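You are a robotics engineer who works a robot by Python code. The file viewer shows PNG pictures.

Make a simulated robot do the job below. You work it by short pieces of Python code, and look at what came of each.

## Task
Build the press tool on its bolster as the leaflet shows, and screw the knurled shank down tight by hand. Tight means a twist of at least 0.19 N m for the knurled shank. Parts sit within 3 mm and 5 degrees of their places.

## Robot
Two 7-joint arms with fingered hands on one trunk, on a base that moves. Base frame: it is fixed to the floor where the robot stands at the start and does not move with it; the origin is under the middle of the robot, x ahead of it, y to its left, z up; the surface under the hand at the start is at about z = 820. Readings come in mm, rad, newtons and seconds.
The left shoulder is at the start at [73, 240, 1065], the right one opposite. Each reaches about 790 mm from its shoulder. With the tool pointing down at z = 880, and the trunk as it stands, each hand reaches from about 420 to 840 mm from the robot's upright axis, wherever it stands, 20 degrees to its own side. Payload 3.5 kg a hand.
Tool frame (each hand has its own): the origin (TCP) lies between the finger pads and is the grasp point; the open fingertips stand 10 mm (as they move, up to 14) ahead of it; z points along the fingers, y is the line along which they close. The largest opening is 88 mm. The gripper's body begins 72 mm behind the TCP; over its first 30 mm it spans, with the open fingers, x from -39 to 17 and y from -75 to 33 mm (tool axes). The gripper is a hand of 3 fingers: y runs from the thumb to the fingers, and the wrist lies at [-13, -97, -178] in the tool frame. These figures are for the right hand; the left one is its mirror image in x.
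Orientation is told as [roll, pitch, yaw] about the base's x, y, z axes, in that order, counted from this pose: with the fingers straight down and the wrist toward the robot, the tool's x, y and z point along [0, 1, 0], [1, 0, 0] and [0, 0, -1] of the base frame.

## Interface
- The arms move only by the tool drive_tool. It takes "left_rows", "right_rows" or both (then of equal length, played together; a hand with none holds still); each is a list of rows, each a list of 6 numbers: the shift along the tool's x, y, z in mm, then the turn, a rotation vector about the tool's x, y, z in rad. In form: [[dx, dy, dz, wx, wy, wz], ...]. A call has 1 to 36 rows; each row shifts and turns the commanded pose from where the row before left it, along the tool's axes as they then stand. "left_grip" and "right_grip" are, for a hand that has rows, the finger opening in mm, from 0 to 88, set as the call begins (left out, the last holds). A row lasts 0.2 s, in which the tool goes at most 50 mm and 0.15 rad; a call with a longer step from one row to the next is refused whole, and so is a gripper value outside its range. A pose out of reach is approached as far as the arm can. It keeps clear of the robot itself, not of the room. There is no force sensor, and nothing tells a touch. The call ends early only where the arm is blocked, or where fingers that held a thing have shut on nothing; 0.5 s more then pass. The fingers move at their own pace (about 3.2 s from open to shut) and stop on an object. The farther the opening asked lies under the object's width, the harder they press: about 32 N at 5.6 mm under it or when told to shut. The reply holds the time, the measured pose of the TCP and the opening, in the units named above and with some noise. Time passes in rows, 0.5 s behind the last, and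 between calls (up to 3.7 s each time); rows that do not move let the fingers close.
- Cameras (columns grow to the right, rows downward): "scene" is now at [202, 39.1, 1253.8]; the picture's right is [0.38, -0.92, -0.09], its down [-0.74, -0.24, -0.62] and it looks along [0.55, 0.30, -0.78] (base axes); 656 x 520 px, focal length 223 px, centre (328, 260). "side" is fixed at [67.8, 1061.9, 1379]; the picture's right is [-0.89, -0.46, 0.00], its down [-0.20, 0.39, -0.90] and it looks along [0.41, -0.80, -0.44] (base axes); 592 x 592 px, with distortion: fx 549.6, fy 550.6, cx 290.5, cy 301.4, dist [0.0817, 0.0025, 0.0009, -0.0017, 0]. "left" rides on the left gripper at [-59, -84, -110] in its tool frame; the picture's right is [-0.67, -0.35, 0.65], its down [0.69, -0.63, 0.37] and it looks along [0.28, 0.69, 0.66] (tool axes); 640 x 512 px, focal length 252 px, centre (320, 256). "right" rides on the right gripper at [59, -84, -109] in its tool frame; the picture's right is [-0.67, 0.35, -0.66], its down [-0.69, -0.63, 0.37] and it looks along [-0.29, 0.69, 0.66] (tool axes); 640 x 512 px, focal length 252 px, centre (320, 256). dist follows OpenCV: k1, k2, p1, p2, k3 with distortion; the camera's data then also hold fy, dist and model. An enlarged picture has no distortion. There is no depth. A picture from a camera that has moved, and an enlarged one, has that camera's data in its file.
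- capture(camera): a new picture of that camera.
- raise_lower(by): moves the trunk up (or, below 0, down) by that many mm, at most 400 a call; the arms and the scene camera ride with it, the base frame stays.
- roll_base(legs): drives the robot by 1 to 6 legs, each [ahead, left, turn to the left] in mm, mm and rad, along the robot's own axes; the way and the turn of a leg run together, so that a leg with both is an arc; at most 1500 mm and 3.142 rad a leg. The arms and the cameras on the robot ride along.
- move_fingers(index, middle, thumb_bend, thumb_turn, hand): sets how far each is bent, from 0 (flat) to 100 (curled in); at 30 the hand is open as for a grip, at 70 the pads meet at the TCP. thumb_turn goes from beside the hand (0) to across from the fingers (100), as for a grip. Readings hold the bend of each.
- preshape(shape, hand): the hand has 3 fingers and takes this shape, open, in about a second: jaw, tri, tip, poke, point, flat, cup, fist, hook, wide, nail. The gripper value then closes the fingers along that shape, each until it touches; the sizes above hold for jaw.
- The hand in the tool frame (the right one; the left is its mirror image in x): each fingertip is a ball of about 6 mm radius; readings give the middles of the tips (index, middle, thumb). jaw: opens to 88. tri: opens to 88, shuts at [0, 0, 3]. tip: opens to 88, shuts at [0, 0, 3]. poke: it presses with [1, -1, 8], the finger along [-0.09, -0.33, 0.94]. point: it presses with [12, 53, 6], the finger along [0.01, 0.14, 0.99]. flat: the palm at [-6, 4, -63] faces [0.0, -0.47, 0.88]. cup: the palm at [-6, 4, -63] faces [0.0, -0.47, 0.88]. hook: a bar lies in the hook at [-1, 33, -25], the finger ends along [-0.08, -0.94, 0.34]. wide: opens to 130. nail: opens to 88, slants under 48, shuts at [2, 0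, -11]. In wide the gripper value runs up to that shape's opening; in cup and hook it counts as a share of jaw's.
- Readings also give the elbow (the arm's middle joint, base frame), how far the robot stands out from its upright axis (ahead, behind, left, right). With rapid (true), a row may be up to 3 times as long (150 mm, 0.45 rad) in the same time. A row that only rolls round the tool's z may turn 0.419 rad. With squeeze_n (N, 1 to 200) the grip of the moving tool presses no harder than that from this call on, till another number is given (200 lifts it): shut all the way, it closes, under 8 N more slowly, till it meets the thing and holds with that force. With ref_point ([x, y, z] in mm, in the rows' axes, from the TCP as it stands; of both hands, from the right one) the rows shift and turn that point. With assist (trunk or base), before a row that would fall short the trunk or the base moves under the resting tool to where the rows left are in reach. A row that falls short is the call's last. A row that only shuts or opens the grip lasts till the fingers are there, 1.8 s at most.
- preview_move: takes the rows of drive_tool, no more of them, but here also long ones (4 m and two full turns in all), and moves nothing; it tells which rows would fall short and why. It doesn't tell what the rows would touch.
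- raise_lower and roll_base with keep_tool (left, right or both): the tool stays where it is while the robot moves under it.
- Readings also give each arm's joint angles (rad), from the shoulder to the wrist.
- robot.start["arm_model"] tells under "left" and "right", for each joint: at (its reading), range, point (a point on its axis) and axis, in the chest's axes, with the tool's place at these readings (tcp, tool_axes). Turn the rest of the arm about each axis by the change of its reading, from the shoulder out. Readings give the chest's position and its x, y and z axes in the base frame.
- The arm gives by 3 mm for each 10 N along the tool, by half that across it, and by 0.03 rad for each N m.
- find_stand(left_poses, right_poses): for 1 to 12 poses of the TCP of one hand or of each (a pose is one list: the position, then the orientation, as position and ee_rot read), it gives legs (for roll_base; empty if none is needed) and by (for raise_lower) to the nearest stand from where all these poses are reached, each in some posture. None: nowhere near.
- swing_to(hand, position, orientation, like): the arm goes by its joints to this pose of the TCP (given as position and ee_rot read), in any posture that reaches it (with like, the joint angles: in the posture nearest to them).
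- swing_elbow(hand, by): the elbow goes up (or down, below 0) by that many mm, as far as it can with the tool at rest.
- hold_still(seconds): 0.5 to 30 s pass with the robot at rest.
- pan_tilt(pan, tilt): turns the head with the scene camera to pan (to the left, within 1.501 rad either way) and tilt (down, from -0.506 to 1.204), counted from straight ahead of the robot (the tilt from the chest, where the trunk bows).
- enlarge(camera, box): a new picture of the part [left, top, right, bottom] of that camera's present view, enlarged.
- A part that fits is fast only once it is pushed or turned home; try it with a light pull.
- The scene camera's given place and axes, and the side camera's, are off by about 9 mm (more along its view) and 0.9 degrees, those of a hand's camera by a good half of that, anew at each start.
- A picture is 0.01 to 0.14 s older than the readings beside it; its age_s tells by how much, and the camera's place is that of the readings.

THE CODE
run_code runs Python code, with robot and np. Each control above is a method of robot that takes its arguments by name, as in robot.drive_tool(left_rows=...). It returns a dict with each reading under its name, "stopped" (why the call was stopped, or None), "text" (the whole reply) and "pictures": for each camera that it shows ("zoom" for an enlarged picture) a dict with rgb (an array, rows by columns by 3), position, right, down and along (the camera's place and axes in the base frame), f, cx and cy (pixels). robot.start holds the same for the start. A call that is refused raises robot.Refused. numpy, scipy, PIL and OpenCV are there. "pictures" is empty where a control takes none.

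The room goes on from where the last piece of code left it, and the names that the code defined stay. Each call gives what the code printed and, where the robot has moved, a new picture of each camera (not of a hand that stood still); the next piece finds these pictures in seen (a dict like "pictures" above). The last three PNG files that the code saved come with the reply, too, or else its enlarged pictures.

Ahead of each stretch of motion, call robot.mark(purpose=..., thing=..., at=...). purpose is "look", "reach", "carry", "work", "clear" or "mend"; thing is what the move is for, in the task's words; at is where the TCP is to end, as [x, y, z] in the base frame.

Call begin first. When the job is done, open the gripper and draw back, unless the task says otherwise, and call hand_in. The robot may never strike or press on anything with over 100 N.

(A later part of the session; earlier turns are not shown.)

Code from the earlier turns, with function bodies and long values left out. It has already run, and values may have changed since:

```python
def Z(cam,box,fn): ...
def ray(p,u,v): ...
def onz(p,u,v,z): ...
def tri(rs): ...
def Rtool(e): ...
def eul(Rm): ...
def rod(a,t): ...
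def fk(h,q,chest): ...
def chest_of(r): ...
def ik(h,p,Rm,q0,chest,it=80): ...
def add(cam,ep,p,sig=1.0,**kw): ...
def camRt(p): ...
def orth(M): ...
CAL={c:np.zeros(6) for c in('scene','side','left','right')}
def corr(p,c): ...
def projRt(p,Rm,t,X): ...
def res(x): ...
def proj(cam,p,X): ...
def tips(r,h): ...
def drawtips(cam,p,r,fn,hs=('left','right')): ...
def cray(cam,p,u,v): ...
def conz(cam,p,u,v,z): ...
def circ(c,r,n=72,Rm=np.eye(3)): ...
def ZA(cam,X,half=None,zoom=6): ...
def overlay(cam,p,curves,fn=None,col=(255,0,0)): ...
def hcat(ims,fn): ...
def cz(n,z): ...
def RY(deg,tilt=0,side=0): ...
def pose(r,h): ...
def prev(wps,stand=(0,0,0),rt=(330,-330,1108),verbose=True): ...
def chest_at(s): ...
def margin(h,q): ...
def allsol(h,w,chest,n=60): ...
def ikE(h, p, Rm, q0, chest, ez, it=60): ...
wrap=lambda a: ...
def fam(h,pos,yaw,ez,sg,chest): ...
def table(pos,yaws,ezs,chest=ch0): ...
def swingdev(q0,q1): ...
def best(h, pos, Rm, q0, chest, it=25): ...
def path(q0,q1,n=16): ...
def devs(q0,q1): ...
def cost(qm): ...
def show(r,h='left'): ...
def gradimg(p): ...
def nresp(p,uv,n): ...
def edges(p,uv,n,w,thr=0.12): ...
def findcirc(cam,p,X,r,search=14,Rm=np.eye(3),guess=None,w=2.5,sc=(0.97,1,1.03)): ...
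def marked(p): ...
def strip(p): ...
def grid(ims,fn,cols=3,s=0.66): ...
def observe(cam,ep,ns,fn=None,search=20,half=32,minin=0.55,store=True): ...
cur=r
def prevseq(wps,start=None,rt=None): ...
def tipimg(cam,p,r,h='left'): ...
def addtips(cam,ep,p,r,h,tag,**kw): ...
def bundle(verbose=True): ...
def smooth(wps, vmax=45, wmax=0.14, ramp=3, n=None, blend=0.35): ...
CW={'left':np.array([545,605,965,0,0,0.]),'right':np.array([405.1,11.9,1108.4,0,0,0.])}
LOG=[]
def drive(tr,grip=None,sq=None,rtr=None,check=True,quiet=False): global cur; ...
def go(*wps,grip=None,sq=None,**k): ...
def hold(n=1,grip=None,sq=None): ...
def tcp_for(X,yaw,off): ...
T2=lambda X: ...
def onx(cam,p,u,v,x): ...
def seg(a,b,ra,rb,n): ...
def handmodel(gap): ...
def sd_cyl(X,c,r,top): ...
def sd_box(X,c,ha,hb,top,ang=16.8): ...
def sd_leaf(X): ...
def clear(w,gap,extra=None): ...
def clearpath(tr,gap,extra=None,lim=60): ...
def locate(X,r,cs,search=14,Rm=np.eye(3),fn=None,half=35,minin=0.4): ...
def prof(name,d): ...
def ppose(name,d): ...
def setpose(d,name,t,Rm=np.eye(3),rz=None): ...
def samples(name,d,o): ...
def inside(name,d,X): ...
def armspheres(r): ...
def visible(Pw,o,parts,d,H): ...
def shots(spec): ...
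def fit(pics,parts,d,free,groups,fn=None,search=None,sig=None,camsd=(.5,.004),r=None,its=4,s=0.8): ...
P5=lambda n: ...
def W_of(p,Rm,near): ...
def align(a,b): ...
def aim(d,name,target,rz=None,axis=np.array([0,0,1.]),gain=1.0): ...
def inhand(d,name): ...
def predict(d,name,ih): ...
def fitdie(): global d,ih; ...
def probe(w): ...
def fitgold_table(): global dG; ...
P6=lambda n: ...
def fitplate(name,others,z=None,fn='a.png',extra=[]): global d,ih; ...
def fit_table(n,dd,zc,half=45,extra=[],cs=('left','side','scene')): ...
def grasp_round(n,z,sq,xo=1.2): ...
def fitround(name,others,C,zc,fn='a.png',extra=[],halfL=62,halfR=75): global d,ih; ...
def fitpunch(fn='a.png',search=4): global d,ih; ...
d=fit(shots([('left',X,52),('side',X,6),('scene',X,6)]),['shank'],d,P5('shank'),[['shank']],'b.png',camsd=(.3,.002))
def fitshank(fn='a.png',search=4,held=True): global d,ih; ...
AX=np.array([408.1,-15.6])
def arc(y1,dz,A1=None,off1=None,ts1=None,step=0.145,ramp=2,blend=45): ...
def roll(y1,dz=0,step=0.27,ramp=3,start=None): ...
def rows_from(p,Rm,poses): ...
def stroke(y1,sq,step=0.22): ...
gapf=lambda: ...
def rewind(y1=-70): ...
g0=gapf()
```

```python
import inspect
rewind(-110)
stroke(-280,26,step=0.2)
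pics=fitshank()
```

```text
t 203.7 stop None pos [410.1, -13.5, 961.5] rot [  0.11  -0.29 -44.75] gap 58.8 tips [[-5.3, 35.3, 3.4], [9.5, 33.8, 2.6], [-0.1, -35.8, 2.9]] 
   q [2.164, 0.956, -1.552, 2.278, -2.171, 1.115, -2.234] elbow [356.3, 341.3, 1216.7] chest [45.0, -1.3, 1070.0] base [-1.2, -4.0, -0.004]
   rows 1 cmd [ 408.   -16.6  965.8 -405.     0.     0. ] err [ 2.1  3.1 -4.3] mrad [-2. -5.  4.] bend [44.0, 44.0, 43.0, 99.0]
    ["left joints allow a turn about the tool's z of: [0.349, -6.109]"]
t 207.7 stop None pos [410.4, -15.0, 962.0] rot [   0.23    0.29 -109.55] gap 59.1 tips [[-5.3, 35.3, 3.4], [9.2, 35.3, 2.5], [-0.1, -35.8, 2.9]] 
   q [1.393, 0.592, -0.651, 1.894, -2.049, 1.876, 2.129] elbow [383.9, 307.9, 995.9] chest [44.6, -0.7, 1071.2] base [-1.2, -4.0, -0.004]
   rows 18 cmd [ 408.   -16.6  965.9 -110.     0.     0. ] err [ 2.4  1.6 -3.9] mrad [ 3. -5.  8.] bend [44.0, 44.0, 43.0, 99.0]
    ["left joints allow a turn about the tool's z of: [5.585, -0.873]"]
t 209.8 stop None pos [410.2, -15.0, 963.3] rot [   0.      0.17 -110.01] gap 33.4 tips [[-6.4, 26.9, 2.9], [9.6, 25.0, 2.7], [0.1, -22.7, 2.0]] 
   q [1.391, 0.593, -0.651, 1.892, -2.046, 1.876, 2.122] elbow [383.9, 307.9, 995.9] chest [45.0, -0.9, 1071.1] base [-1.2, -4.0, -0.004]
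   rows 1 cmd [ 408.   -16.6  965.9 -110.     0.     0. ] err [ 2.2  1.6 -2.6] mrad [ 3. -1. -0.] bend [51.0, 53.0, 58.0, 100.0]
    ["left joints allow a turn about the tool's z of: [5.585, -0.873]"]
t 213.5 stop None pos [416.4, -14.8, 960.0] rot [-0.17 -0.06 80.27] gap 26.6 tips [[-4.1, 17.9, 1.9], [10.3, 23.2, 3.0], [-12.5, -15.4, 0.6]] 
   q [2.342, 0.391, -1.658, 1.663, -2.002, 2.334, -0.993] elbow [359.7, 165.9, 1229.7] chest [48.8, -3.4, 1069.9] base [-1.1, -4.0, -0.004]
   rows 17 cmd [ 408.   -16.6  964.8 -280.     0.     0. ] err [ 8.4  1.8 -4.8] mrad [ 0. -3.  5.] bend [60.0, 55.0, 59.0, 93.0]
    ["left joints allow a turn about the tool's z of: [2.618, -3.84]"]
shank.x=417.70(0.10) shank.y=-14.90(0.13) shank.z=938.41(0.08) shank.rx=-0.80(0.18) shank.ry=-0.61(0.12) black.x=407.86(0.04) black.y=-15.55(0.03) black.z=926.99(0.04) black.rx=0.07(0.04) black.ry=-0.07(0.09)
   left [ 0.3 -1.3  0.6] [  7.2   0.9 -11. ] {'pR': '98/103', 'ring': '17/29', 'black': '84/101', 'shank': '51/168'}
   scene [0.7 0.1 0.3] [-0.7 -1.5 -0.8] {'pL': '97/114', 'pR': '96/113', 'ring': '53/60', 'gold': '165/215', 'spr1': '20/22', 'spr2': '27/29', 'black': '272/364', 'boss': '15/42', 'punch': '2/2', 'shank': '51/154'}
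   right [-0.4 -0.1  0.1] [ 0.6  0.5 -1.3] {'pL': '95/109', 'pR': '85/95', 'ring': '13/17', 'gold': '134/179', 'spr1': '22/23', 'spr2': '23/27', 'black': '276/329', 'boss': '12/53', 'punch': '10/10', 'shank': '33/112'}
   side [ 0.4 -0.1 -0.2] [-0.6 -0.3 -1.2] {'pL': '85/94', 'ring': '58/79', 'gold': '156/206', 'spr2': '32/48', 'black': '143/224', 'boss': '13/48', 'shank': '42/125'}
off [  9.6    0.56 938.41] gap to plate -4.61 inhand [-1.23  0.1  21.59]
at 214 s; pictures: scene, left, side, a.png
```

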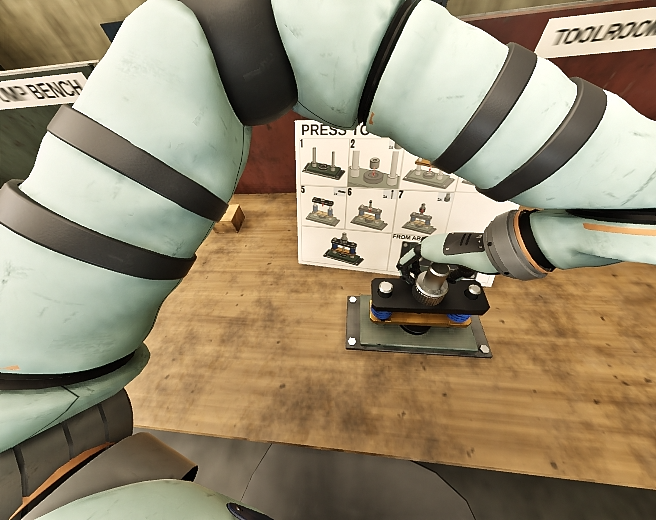

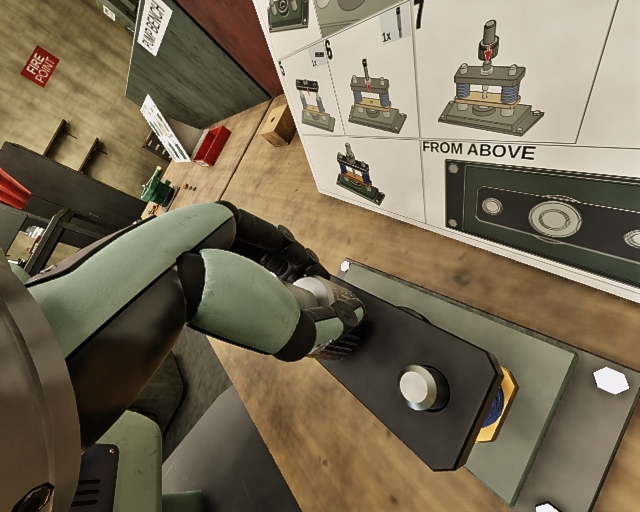

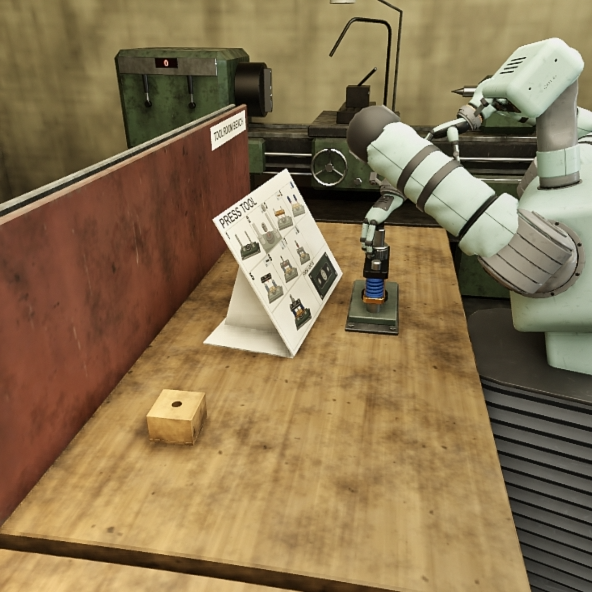

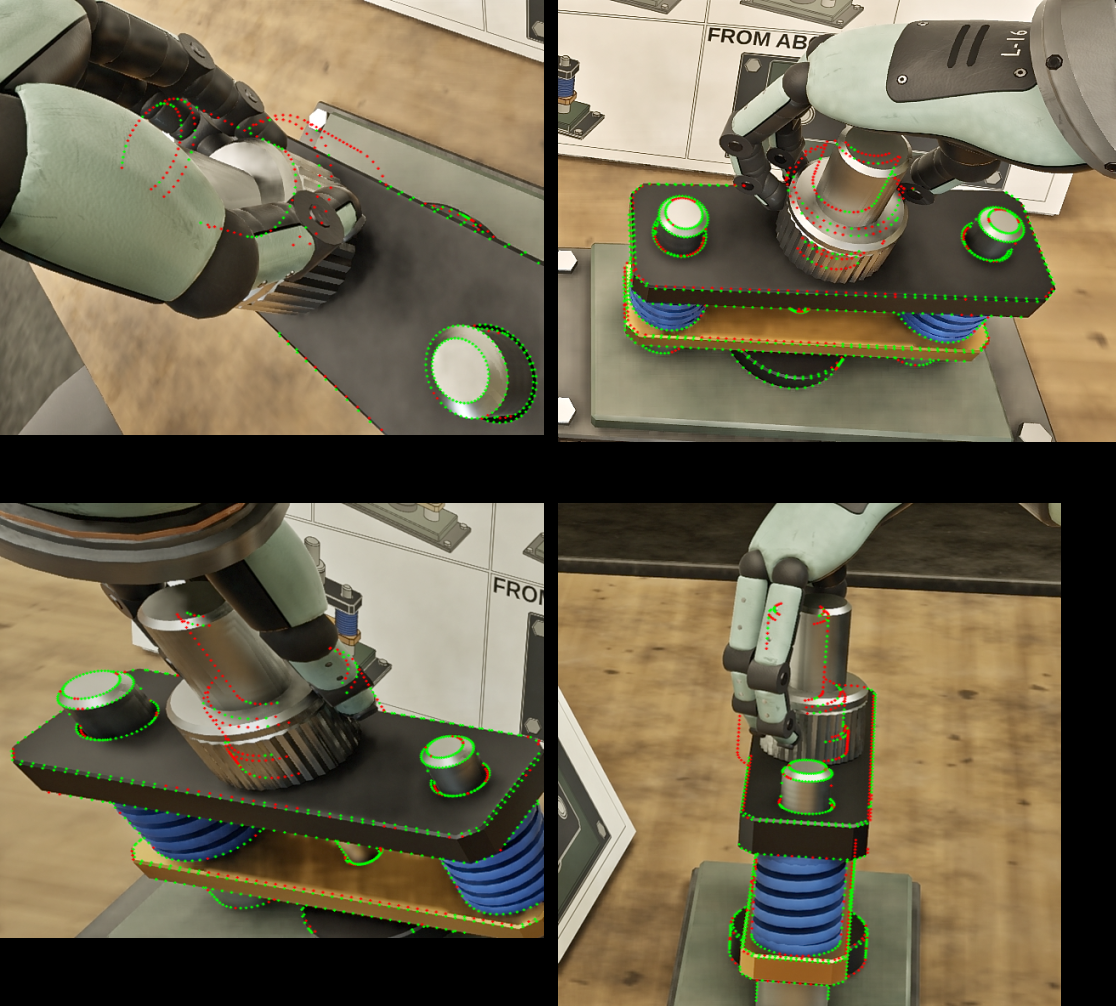

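```python
d['shank.x'],d['shank.y'],d['shank.z'],d['shank.rx'],d['shank.ry']=AX[0],AX[1],943.2,0,0
pics=fitshank(held=False,search=3)
pics=fitshank(held=False,search=2.5)
for c,r in LOG[-14:]:
    print(r['time_s'],c.round(1),r['left_position'],r['left_finger_gap'],r['left_fingertips'],r['left_bend'])
```

```text
shank.x=407.84(0.05) shank.y=-15.54(0.06) shank.z=943.34(0.05) shank.rx=0.08(0.08) shank.ry=-0.37(0.06) black.x=407.80(0.04) black.y=-15.55(0.03) black.z=927.01(0.04) black.rx=0.07(0.04) black.ry=-0.11(0.10)
   left [ 0.7 -1.9  1. ] [ 2.4 -0.8 -6.4] {'pR': '96/103', 'ring': '26/30', 'black': '98/119', 'shank': '73/133'}
   scene [0.7 0.3 0.2] [-0.3 -1.5 -1.2] {'pL': '95/114', 'pR': '103/113', 'ring': '51/60', 'gold': '158/215', 'spr1': '20/22', 'spr2': '27/29', 'black': '266/364', 'punch': '0/2', 'shank': '181/214'}
   right [-0.4 -0.1  0.1] [ 0.6  0.7 -1.2] {'pL': '97/109', 'pR': '87/95', 'ring': '10/13', 'gold': '136/178', 'spr1': '20/23', 'spr2': '25/27', 'black': '277/336', 'punch': '8/10', 'shank': '114/141'}
   side [ 0.4 -0.  -0.2] [-0.2 -0.4  0.6] {'pL': '80/91', 'ring': '64/79', 'gold': '147/206', 'spr2': '33/48', 'black': '149/227', 'shank': '117/143'}
off [ -0.26  -0.07 943.34] gap to plate 0.30 inhand [ 8.36 -2.19 16.63]
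shank.x=407.84(0.05) shank.y=-15.52(0.06) shank.z=943.34(0.05) shank.rx=0.08(0.08) shank.ry=-0.36(0.07) black.x=407.85(0.04) black.y=-15.52(0.03) black.z=926.97(0.04) black.rx=0.09(0.04) black.ry=-0.10(0.10)
   left [ 0.3 -1.3  1. ] [  6.    1.9 -10.4] {'pR': '94/103', 'ring': '13/29', 'black': '102/119', 'shank': '73/133'}
   scene [0.6 0.3 0.3] [-0.4 -1.5 -1.3] {'pL': '95/114', 'pR': '102/113', 'ring': '53/60', 'gold': '158/215', 'spr1': '21/22', 'spr2': '28/29', 'black': '264/363', 'punch': '0/2', 'shank': '180/213'}
   right [-0.4 -0.1  0.1] [ 0.5  0.7 -1.2] {'pL': '97/109', 'pR': '87/95', 'ring': '10/13', 'gold': '137/178', 'spr1': '20/23', 'spr2': '25/27', 'black': '280/336', 'punch': '8/10', 'shank': '114/141'}
   side [ 0.4 -0.  -0.2] [-0.2 -0.4  0.4] {'pL': '80/91', 'ring': '64/79', 'gold': '148/206', 'spr2': '33/48', 'black': '150/227', 'shank': '118/143'}
off [ -0.26  -0.06 943.34] gap to plate 0.34 inhand [ 8.36 -2.18 16.63]
178.9 [408.  -16.6 969.5 -70.    0.    0. ] [410.1, -12.8, 968.5] 58.8 [[-4.2, 35.4, 2.5], [9.1, 35.1, 3.3], [-0.4, -36.0, 3.0]] [43.0, 43.0, 44.0, 99.0]
180.5 [408.  -16.6 969.5 -70.    0.    0. ] [410.4, -12.9, 968.0] 36.4 [[-5.1, 25.0, 2.7], [9.0, 22.8, 4.1], [0.2, -25.0, 1.9]] [52.0, 55.0, 53.0, 100.0]
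184.1 [ 408.   -16.6  968.4 -241.     0.     0. ] [406.7, -15.4, 965.4] 35.5 [[-3.6, 23.6, 3.0], [9.3, 22.7, 3.3], [0.8, -26.4, 2.0]] [54.0, 55.0, 55.0, 100.0]
187.7 [ 408.   -16.6  967.4 -412.     0.     0. ] [410.6, -14.4, 966.0] 35.4 [[-5.1, 24.2, 3.0], [8.6, 21.9, 3.0], [-0.7, -25.9, 2.0]] [53.0, 55.0, 55.0, 100.0]
188.9 [ 408.   -16.6  967.4 -412.     0.     0. ] [410.6, -13.9, 966.2] 57.8 [[-5.2, 34.7, 3.1], [8.6, 34.8, 4.2], [-0.3, -35.2, 3.0]] [43.0, 44.0, 44.0, 99.0]
193.1 [408.  -16.6 967.7 -90.    0.    0. ] [410.4, -13.9, 966.1] 57.9 [[-5.2, 34.7, 3.1], [8.6, 34.8, 4.2], [0.2, -36.2, 3.1]] [44.0, 44.0, 44.0, 99.0]
195.0 [408.  -16.6 967.7 -90.    0.    0. ] [410.3, -13.9, 965.8] 37.8 [[-4.4, 27.3, 3.0], [10.2, 24.6, 3.4], [-0.9, -23.8, 2.6]] [51.0, 53.0, 53.0, 100.0]
197.4 [ 408.   -16.6  967.1 -185.     0.     0. ] [408.1, -16.7, 964.2] 35.5 [[-4.6, 26.5, 2.6], [10.6, 25.6, 4.1], [0.8, -24.1, 2.0]] [51.0, 53.0, 57.0, 100.0]
199.7 [ 408.   -16.6  966.5 -280.     0.     0. ] [406.5, -15.5, 963.2] 35.5 [[-3.8, 25.1, 3.2], [10.4, 23.2, 2.9], [0.4, -26.2, 3.0]] [53.0, 55.0, 55.0, 100.0]
202.5 [ 408.   -16.6  965.8 -405.     0.     0. ] [408.1, -14.0, 962.8] 36.0 [[-5.2, 26.7, 3.0], [9.2, 22.5, 3.1], [-1.0, -25.2, 2.1]] [52.0, 54.0, 55.0, 100.0]
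203.7 [ 408.   -16.6  965.8 -405.     0.     0. ] [410.1, -13.5, 961.5] 58.8 [[-5.3, 35.3, 3.4], [9.5, 33.8, 2.6], [-0.1, -35.8, 2.9]] [44.0, 44.0, 43.0, 99.0]
207.7 [ 408.   -16.6  965.9 -110.     0.     0. ] [410.4, -15.0, 962.0] 59.1 [[-5.3, 35.3, 3.4], [9.2, 35.3, 2.5], [-0.1, -35.8, 2.9]] [44.0, 44.0, 43.0, 99.0]
209.8 [ 408.   -16.6  965.9 -110.     0.     0. ] [410.2, -15.0, 963.3] 33.4 [[-6.4, 26.9, 2.9], [9.6, 25.0, 2.7], [0.1, -22.7, 2.0]] [51.0, 53.0, 58.0, 100.0]
213.5 [ 408.   -16.6  964.8 -280.     0.     0. ] [416.4, -14.8, 960.0] 26.6 [[-4.1, 17.9, 1.9], [10.3, 23.2, 3.0], [-12.5, -15.4, 0.6]] [60.0, 55.0, 59.0, 93.0]
at 214 s; pictures: a.png
```

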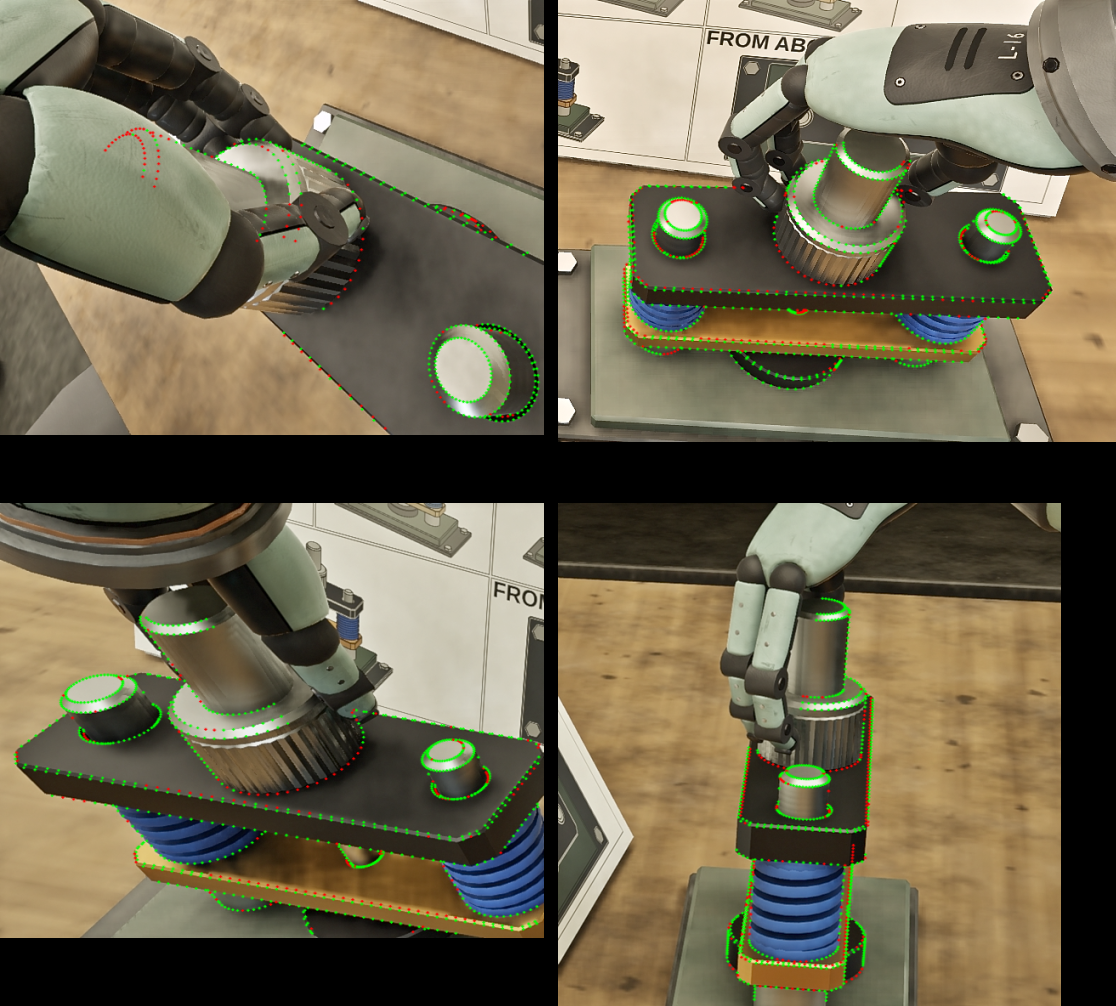

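```python
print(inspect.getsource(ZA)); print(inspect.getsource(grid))
XK=np.r_[AX,958.]
def kshots(): return [ZA('scene',XK,zoom=9),ZA('side',XK,zoom=12),ZA('right',XK,half=30)]
K0=kshots()
robot.mark(purpose='work',thing='knurled shank (fresh grip for the last twist)',at=CW['left'][:3].tolist())
drive([CW['left']+np.array([0,0,1.5,0,0,0])],grip=56)
K1=kshots()
print(type(K0[0]))
grid([k['rgb'] if isinstance(k,dict) else k for k in K0+K1],'k.png')
```

```text
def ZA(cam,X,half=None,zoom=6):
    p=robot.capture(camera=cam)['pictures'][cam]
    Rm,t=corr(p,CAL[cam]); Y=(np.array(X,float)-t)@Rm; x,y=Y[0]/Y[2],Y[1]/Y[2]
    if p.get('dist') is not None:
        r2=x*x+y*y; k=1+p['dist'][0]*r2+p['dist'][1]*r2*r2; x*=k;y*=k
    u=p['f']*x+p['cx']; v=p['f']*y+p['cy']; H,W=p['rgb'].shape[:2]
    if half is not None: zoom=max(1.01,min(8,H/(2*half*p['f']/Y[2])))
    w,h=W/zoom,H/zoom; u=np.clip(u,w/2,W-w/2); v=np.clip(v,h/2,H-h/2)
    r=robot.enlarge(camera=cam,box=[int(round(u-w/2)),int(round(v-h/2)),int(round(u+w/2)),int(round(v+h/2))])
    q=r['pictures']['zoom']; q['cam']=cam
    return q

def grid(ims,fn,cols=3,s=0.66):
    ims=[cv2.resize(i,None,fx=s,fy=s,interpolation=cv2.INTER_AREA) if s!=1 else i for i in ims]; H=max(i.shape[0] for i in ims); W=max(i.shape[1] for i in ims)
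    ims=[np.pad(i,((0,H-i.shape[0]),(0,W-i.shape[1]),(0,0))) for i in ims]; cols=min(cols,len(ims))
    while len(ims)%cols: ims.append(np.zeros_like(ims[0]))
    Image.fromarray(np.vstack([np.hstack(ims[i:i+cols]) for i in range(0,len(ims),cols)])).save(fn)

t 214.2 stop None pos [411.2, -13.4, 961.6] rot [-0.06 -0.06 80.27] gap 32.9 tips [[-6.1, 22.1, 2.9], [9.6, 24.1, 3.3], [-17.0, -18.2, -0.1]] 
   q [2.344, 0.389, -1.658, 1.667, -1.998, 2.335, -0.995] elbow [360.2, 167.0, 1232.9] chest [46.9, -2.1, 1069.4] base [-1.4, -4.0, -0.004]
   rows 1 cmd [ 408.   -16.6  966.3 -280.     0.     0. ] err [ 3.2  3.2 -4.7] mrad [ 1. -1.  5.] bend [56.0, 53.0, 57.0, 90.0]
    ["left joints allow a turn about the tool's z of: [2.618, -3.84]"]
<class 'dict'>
at 215 s; pictures: scene, left, side, k.png
```

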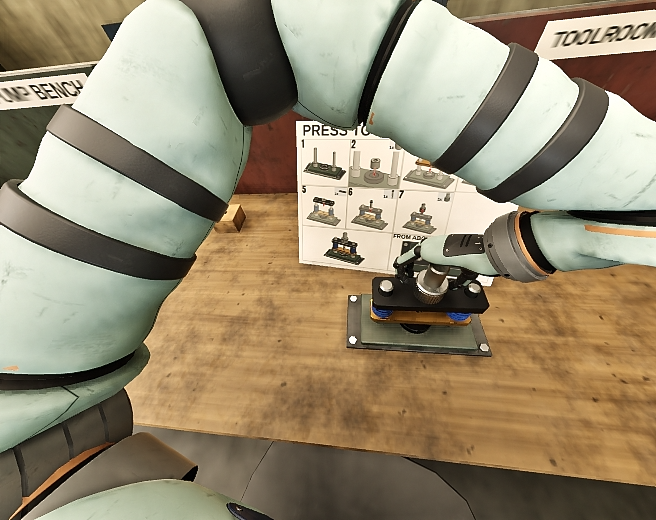

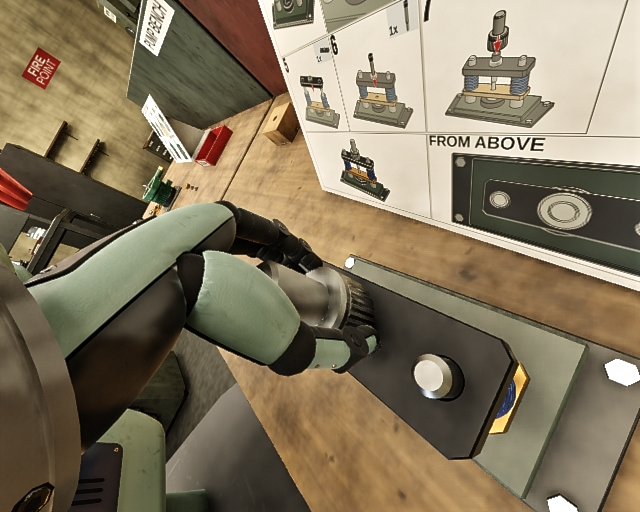

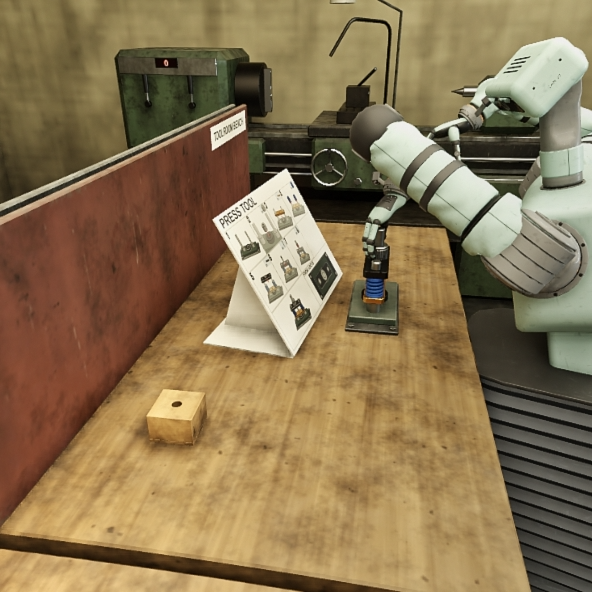

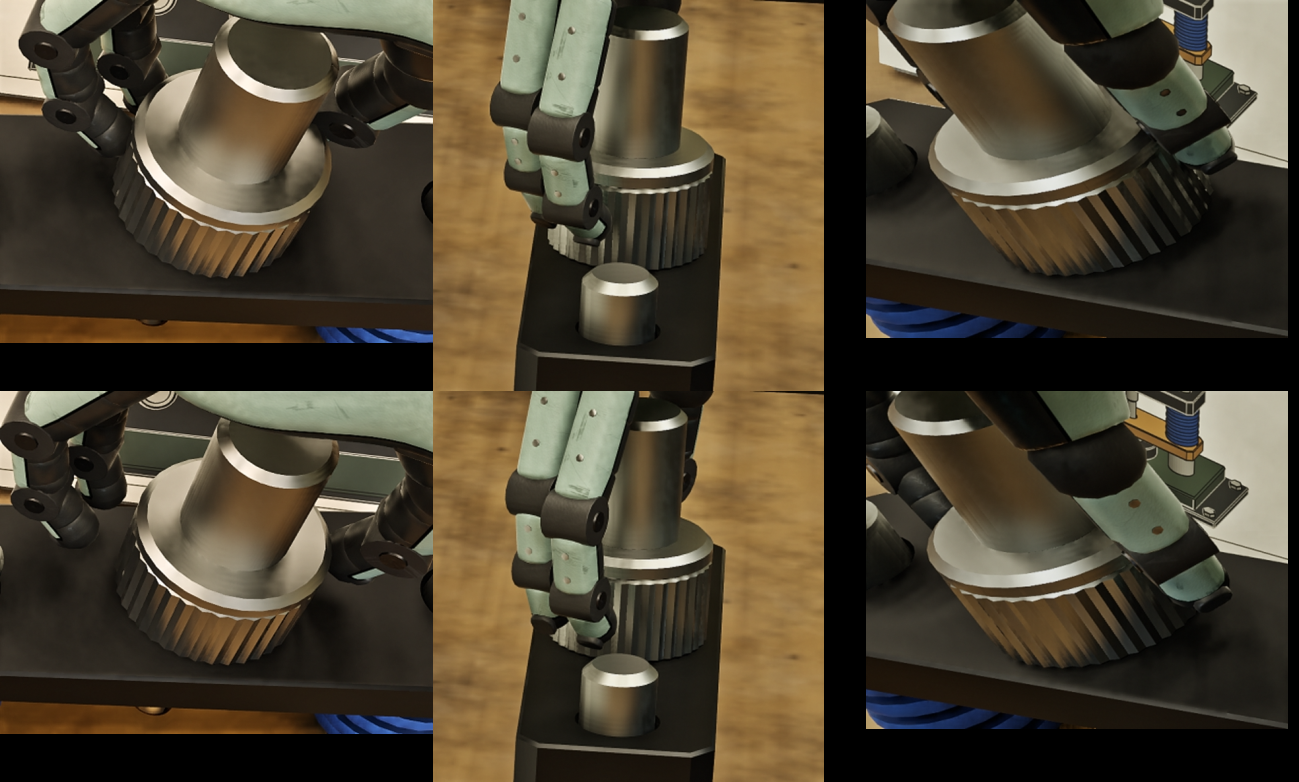

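```python
cur=robot.capture(camera='left'); show(cur)
pics=fitshank(held=False,search=2.5)
```

```text
Traceback (most recent call last):
  File "code79", line 1, in <module>
    cur=robot.capture(camera='left'); show(cur)
                                      ~~~~^^^^^
  File "code22", line 7, in show
    print('t',r['time_s'],'stop',r['stopped'],'pos',r[h+'_position'],'rot',np.degrees(r[h+'_ee_rot']).round(2),'gap',r[h+'_finger_gap'],'tips',r[h+'_fingertips'],'\n   q',r[h+'_joint angles'],'elbow',r[h+'_elbow'],'chest',r.get('chest position'),'base',r.get('robot x, y, heading'))
              ~^^^^^^^^^^
KeyError: 'time_s'
at 215 s; pictures: none, as the robot has not moved
```

```python
p=cur['pictures']['left']; cur=dict(LOG[-1][1])
print(robot.start.keys())
s=robot.start['pictures']['left']; p0,R0=pose(robot.start,'left')
C0=np.array([s['right'],s['down'],s['along']]).T; Rc=R0.T@C0; tc=R0.T@(np.array(s['position'])-p0)
ps=[]
for i in range(4):
    p=robot.capture(camera='left')['pictures']['left']
    C=np.array([p['right'],p['down'],p['along']]).T; Rm=C@Rc.T; ps.append(np.array(p['position'])-Rm@tc)
print(np.round(ps,1))
pics=fitshank(held=False,search=2.5)
for c,r in LOG[-32:]:
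    print(r['time_s'],c.round(1),r['left_position'],r['left_finger_gap'])
```

```text
dict_keys(['stopped', 'text', 'time_s', 'left_position', 'left_ee_rot', 'left_finger_gap', 'left_shape', 'left_bend', 'left_fingertips', 'left_joint angles', 'left_elbow', 'right_position', 'right_ee_rot', 'right_finger_gap', 'right_shape', 'right_bend', 'right_fingertips', 'right_joint angles', 'right_elbow', 'trunk travel left (down, up)', 'robot x, y, heading', 'stands out', 'chest position', 'chest axes', 'head pan, tilt', 'pictures', 'arm_model'])
[[408.5 -13.1 961.7]
 [408.5 -13.1 961.7]
 [408.5 -13.1 961.7]
 [408.5 -13.1 961.7]]
shank.x=408.02(0.05) shank.y=-15.54(0.06) shank.z=943.31(0.05) shank.rx=0.01(0.08) shank.ry=-0.26(0.07) black.x=407.88(0.04) black.y=-15.53(0.04) black.z=926.90(0.04) black.rx=0.03(0.04) black.ry=0.14(0.10)
   left [-0.1 -1.  -0.2] [ 3.7 -1.4 -7. ] {'pR': '98/104', 'black': '83/105', 'shank': '122/149'}
   scene [1.  0.3 0.3] [-0.2 -1.9 -1. ] {'pL': '96/114', 'pR': '98/113', 'ring': '51/60', 'gold': '157/220', 'spr1': '21/22', 'spr2': '27/29', 'black': '255/361', 'punch': '2/2', 'shank': '172/205'}
   right [ 0.4 -0.9  0.1] [ 1.9  1.  -0.9] {'pL': '91/109', 'pR': '87/95', 'ring': '6/9', 'gold': '133/176', 'spr1': '23/24', 'spr2': '25/27', 'black': '272/331', 'punch': '8/10', 'shank': '104/148'}
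   side [ 0.4 -0.1 -0.1] [-0.3 -0.3  0.3] {'pL': '82/91', 'ring': '63/79', 'gold': '149/206', 'spr2': '32/48', 'black': '149/231', 'shank': '103/130'}
off [ -0.08  -0.07 943.31] gap to plate 0.38 inhand [ 2.75 -2.65 18.3 ]
128.0 [ 407.9  -18.5 1019.  -128.    -0.6    0.5] [408.8, -16.3, 1018.9] 11.4
129.1 [ 407.4  -19.  1008.8 -128.    -0.6    0.5] [408.8, -15.3, 1007.9] 11.4
131.0 [ 407.1  -18.9  963.6 -128.    -0.6    0.5] [407.4, -17.2, 963.2] 9.5
132.3 [ 407.1  -18.9  963.6 -128.    -0.6    0.5] [407.3, -17.1, 963.2] 28.0
137.5 [447.8 597.5 880.  -50.    0.    0. ] [450.6, 600.7, 880.6] 62.0
139.1 [445.2 594.6 842.8 -50.    0.    0. ] [447.1, 594.7, 840.7] 62.0
140.8 [445.2 594.6 842.8 -50.    0.    0. ] [447.1, 594.5, 840.5] 34.2
146.4 [407.  -22.4 996.1 -66.    0.    0. ] [408.0, -20.5, 995.0] 31.0
147.6 [405.  -21.7 977.5 -66.   -0.3   1.7] [407.0, -19.5, 977.3] 30.7
148.8 [403.9 -22.3 969.3 -66.   -0.1   1.8] [405.7, -19.8, 971.6] 30.8
154.1 [ 410.2  -12.4  968.8 -246.    -0.1    1.8] [409.6, -10.8, 970.4] 31.0
158.9 [ 407.3  -21.2  968.6 -412.    -0.1    1.8] [408.0, -19.5, 970.8] 30.9
160.3 [ 407.3  -21.2  968.6 -412.    -0.1    1.8] [408.6, -19.7, 967.4] 61.2
164.9 [408.  -16.6 971.5 -70.    0.    0. ] [409.0, -14.9, 971.1] 60.9
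166.8 [408.  -16.6 971.5 -70.    0.    0. ] [409.4, -14.9, 970.7] 34.8
173.1 [ 408.   -16.6  969.4 -412.     0.     0. ] [408.8, -15.0, 968.5] 35.0
174.5 [ 408.   -16.6  969.4 -412.     0.     0. ] [408.3, -13.7, 967.7] 58.9
178.9 [408.  -16.6 969.5 -70.    0.    0. ] [410.1, -12.8, 968.5] 58.8
180.5 [408.  -16.6 969.5 -70.    0.    0. ] [410.4, -12.9, 968.0] 36.4
184.1 [ 408.   -16.6  968.4 -241.     0.     0. ] [406.7, -15.4, 965.4] 35.5
187.7 [ 408.   -16.6  967.4 -412.     0.     0. ] [410.6, -14.4, 966.0] 35.4
188.9 [ 408.   -16.6  967.4 -412.     0.     0. ] [410.6, -13.9, 966.2] 57.8
193.1 [408.  -16.6 967.7 -90.    0.    0. ] [410.4, -13.9, 966.1] 57.9
195.0 [408.  -16.6 967.7 -90.    0.    0. ] [410.3, -13.9, 965.8] 37.8
197.4 [ 408.   -16.6  967.1 -185.     0.     0. ] [408.1, -16.7, 964.2] 35.5
199.7 [ 408.   -16.6  966.5 -280.     0.     0. ] [406.5, -15.5, 963.2] 35.5
202.5 [ 408.   -16.6  965.8 -405.     0.     0. ] [408.1, -14.0, 962.8] 36.0
203.7 [ 408.   -16.6  965.8 -405.     0.     0. ] [410.1, -13.5, 961.5] 58.8
207.7 [ 408.   -16.6  965.9 -110.     0.     0. ] [410.4, -15.0, 962.0] 59.1
209.8 [ 408.   -16.6  965.9 -110.     0.     0. ] [410.2, -15.0, 963.3] 33.4
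213.5 [ 408.   -16.6  964.8 -280.     0.     0. ] [416.4, -14.8, 960.0] 26.6
214.2 [ 408.   -16.6  966.3 -280.     0.     0. ] [411.2, -13.4, 961.6] 32.9
at 215 s; pictures: a.png
```

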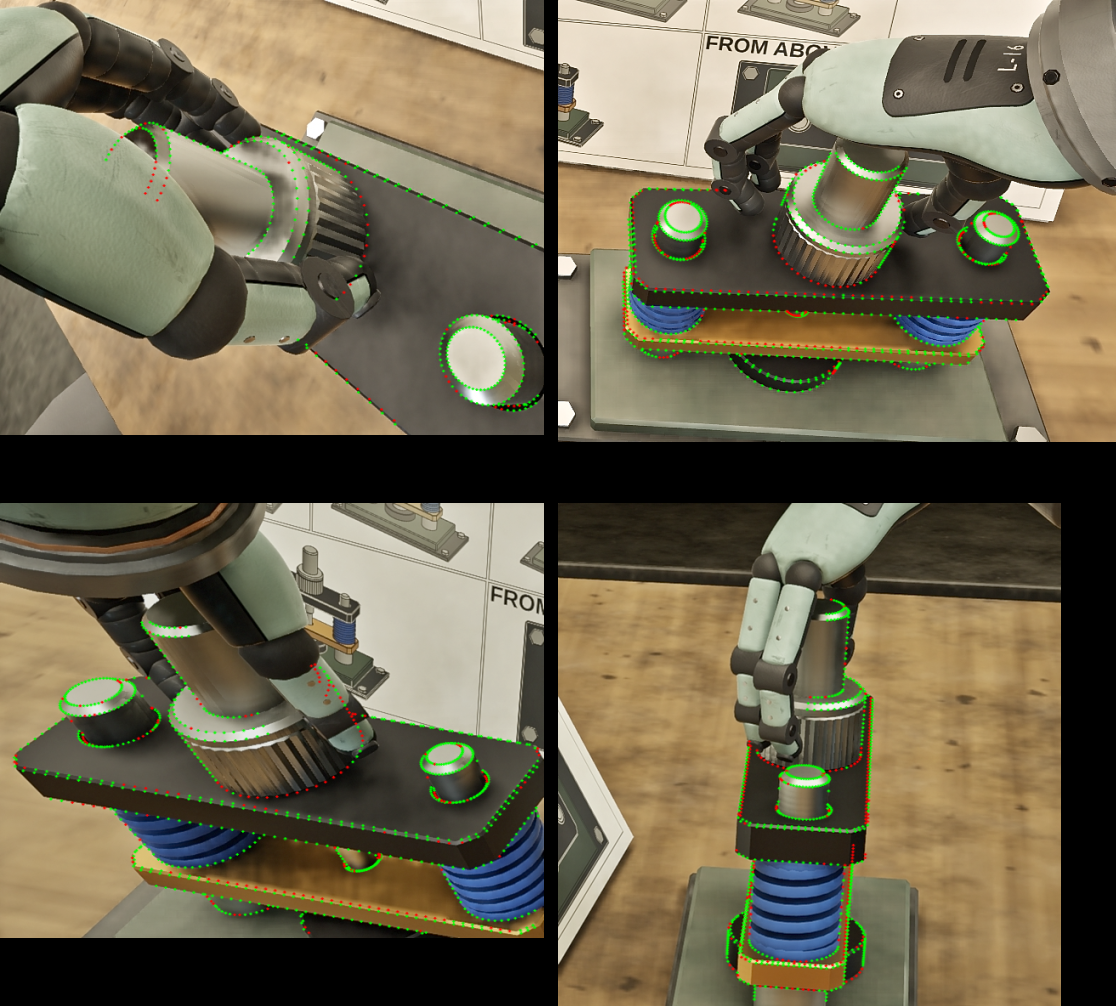

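```python
from PIL import Image, ImageDraw
p=robot.capture(camera='left')['pictures']['left']
C=np.array([p['right'],p['down'],p['along']]).T; Rm=C@Rc.T; P=np.array(p['position'])-Rm@tc
ims=[]
for cam,kw in(('left',dict(half=45)),('right',dict(half=45)),('scene',dict(zoom=6))):
    q=ZA(cam,P+Rm@np.array([0,-20,0]),**kw); im=Image.fromarray(q['rgb']); dr=ImageDraw.Draw(im)
    Rq,t=corr(q,CAL[cam])
    for tp,col in(([0,-34.5,3],'lime'),([-17,-18.2,0],'red'),([-5,34,3],'cyan'),([9,34,3],'cyan')):
        Y=(P+Rm@np.array(tp)-t)@Rq; u=q['f']*Y[0]/Y[2]+q['cx']; v=q['f']*Y[1]/Y[2]+q['cy']; r=6*q['f']/Y[2]
        dr.ellipse([u-r,v-r,u+r,v+r],outline=col)
    ims.append(np.array(im))
grid(ims,'k.png',s=0.8)
```

```text
at 215 s; pictures: k.png
```

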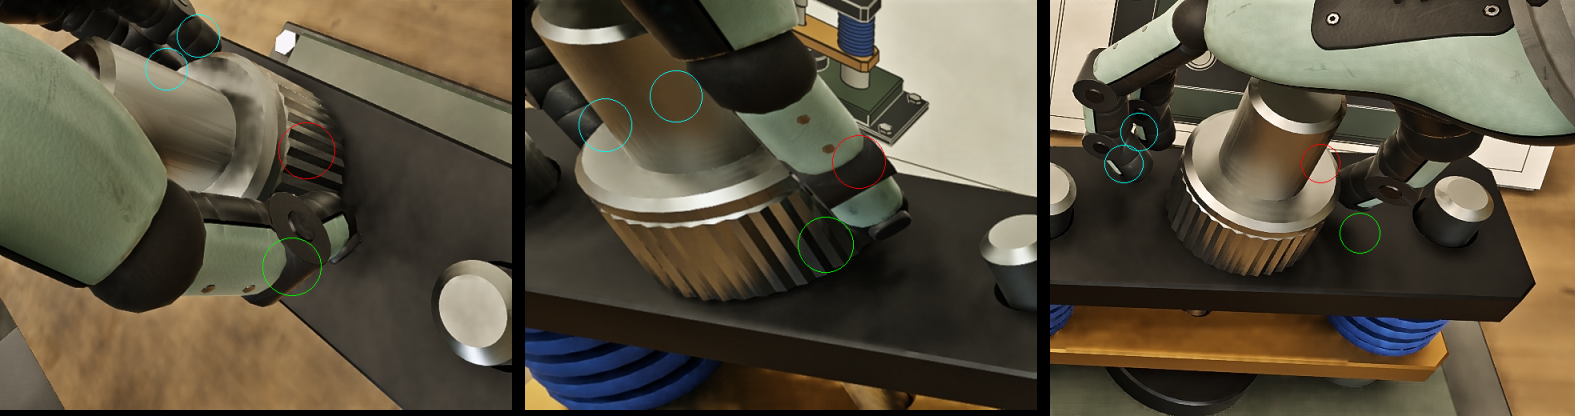

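```python
w=CW['left']+np.array([-0.8,-2.2,1.2,0,0,0])
robot.mark(purpose='work',thing='knurled shank (fresh grip for the last twist)',at=[AX[0],AX[1],963])
drive([w])
```

```text
t 215.2 stop None pos [409.1, -16.2, 962.6] rot [-0.06 -0.06 80.27] gap 55.2 tips [[-4.7, 33.8, 3.2], [9.8, 33.8, 2.9], [-0.3, -35.8, 1.8]] 
   q [2.346, 0.386, -1.655, 1.662, -1.995, 2.337, -0.997] elbow [358.8, 162.9, 1234.3] chest [45.4, -0.8, 1070.2] base [-1.2, -4.0, -0.004]
   rows 1 cmd [ 407.2  -18.8  967.5 -280.     0.     0. ] err [ 1.9  2.6 -4.9] mrad [ 1. -1.  5.] bend [44.0, 44.0, 46.0, 99.0]
    ["left joints allow a turn about the tool's z of: [2.618, -3.84]"]
at 215 s; pictures: scene, left, side
```

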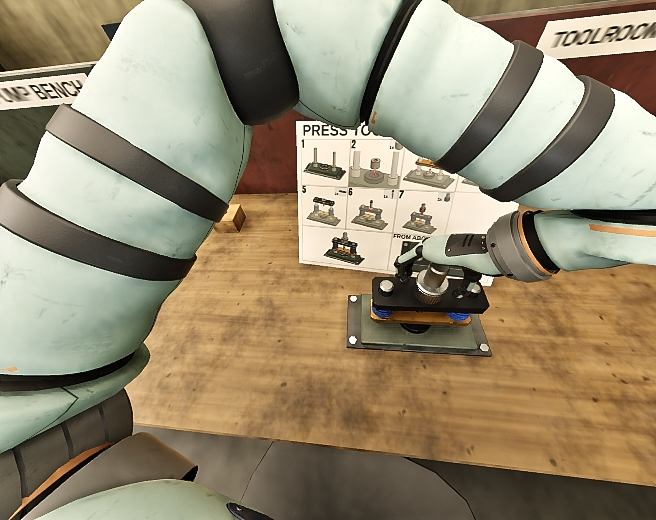

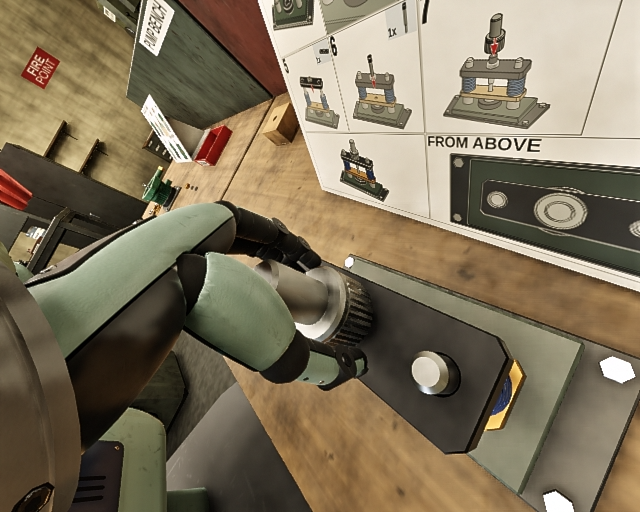

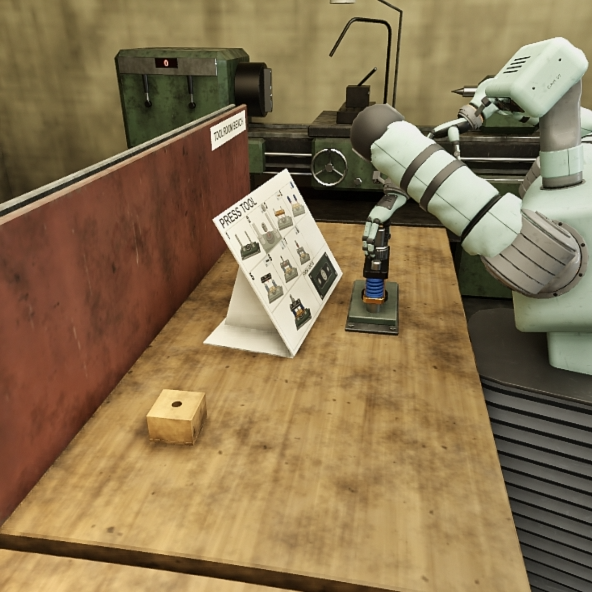

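```python
K1=kshots()
robot.mark(purpose='work',thing='knurled shank (last twist, tight)',at=[AX[0],AX[1],963])
hold(1,grip=0,sq=30)
K2=kshots()
drive(roll(-306,0,step=0.09,ramp=1))
K3=kshots()
grid([k['rgb'] for k in K1+K2+K3],'k.png')
```

```text
t 216.7 stop None pos [409.6, -16.7, 962.5] rot [ 0.06 -0.11 80.1 ] gap 32.1 tips [[-5.4, 23.5, 3.0], [10.1, 24.1, 2.9], [0.5, -25.6, 1.5]] 
   q [2.347, 0.386, -1.655, 1.662, -1.995, 2.337, -0.998] elbow [358.8, 162.9, 1234.3] chest [45.8, -1.0, 1070.2] base [-1.2, -4.0, -0.004]
   rows 1 cmd [ 407.2  -18.8  967.5 -280.     0.     0. ] err [ 2.4  2.1 -5. ] mrad [2. 1. 2.] bend [54.0, 53.0, 55.0, 100.0]
    ["left joints allow a turn about the tool's z of: [2.618, -3.84]"]
t 218.3 stop None pos [409.0, -15.9, 962.5] rot [-0.23 -0.11 55.23] gap 30.1 tips [[-2.1, 23.1, 2.9], [11.3, 22.7, 3.6], [-9.2, -24.3, 2.2]] 
   q [2.386, 0.447, -1.648, 1.852, -2.077, 2.155, -1.162] elbow [357.7, 182.1, 1246.2] chest [45.0, -2.1, 1070.3] base [-1.1, -4.0, -0.004]
   rows 6 cmd [ 407.2  -18.8  967.5 -306.     0.     0. ] err [ 1.8  2.9 -5. ] mrad [-1. -4. 22.] bend [54.0, 56.0, 55.0, 95.0]
    ["left joints allow a turn about the tool's z of: [2.094, -4.363]"]
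at 218 s; pictures: scene, left, side, k.png
```

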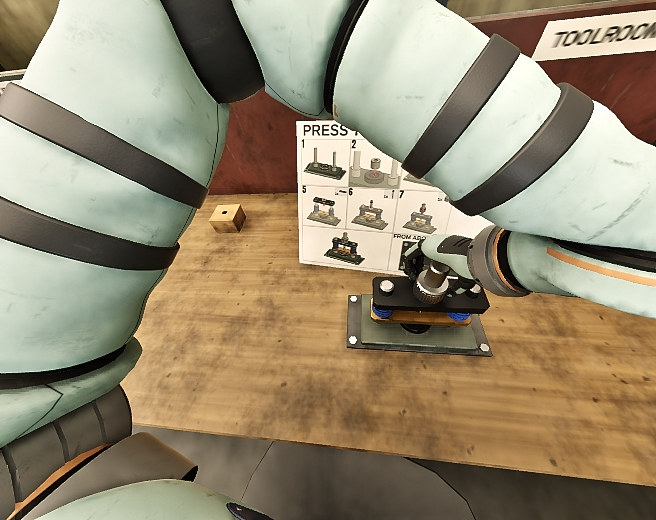

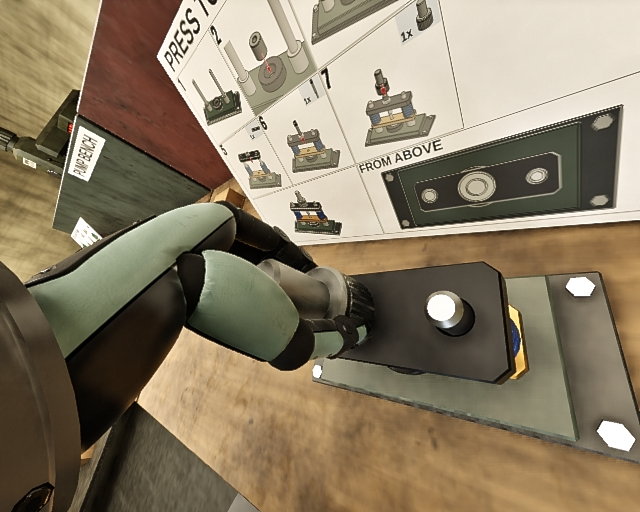

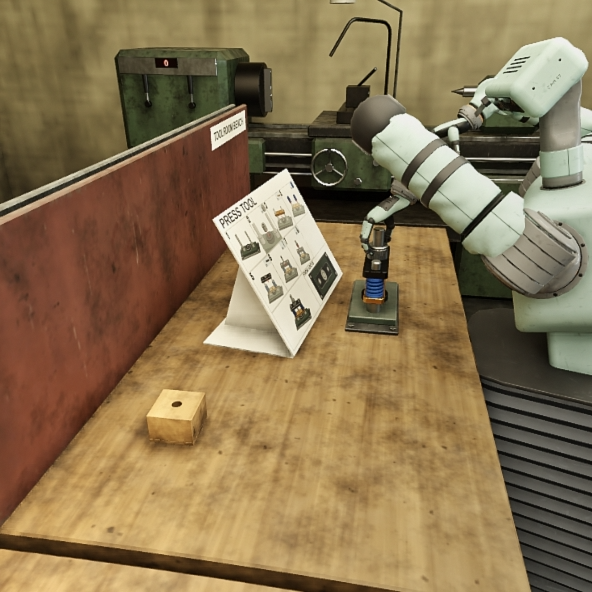

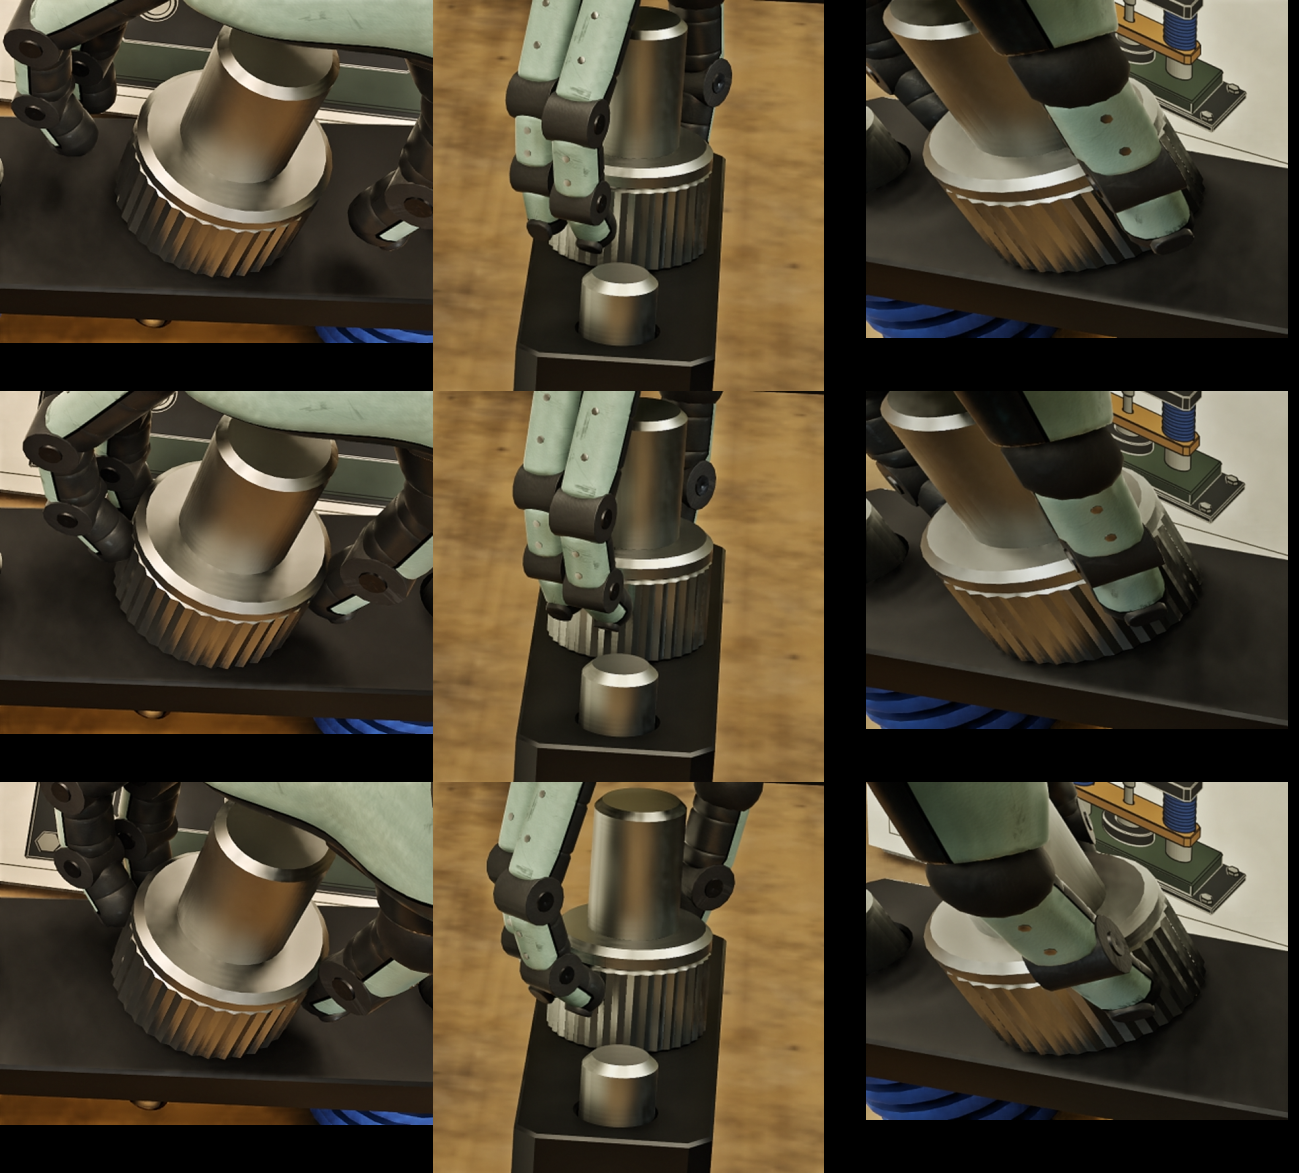

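```python
c=CW['left'].copy()
wps=[[c[0],c[1],1045,-306,0,0],[c[0]-3,c[1]+25,1085,-315,0,0],[385,250,1100,-370,0,0]]
tr=smooth([c]+[np.array(w,float) for w in wps])
print(np.round(tr,1))
print(robot.preview_move(left_rows=rows_from(c[:3],RY(*c[3:]),[(w[:3],RY(*w[3:])) for w in tr]))['text'])
```

```text
[[ 407.2  -18.8  979.4 -306.     0.     0. ]
 [ 407.2  -18.8 1003.2 -306.     0.     0. ]
 [ 407.1  -17.8 1038.9 -306.4    0.     0. ]
 [ 405.    -0.1 1074.5 -312.7    0.     0. ]
 [ 402.4   28.9 1086.4 -320.1    0.     0. ]
 [ 399.8   61.9 1088.4 -327.6    0.     0. ]
 [ 397.2   94.8 1090.5 -335.     0.     0. ]
 [ 394.6  127.7 1092.5 -342.4    0.     0. ]
 [ 392.   160.6 1094.5 -349.8    0.     0. ]
 [ 389.4  193.6 1096.5 -357.3    0.     0. ]
 [ 387.2  221.8 1098.3 -363.6    0.     0. ]
 [ 385.7  240.6 1099.4 -367.9    0.     0. ]
 [ 385.   250.  1100.  -370.     0.     0. ]]
every row is in reach
left fingertips at the last pose, as now bent (base frame): [[407.0, 246.0, 1093.0], [408.0, 259.0, 1093.0], [360.0, 247.0, 1094.0]]
at 218 s; pictures: scene, side
```

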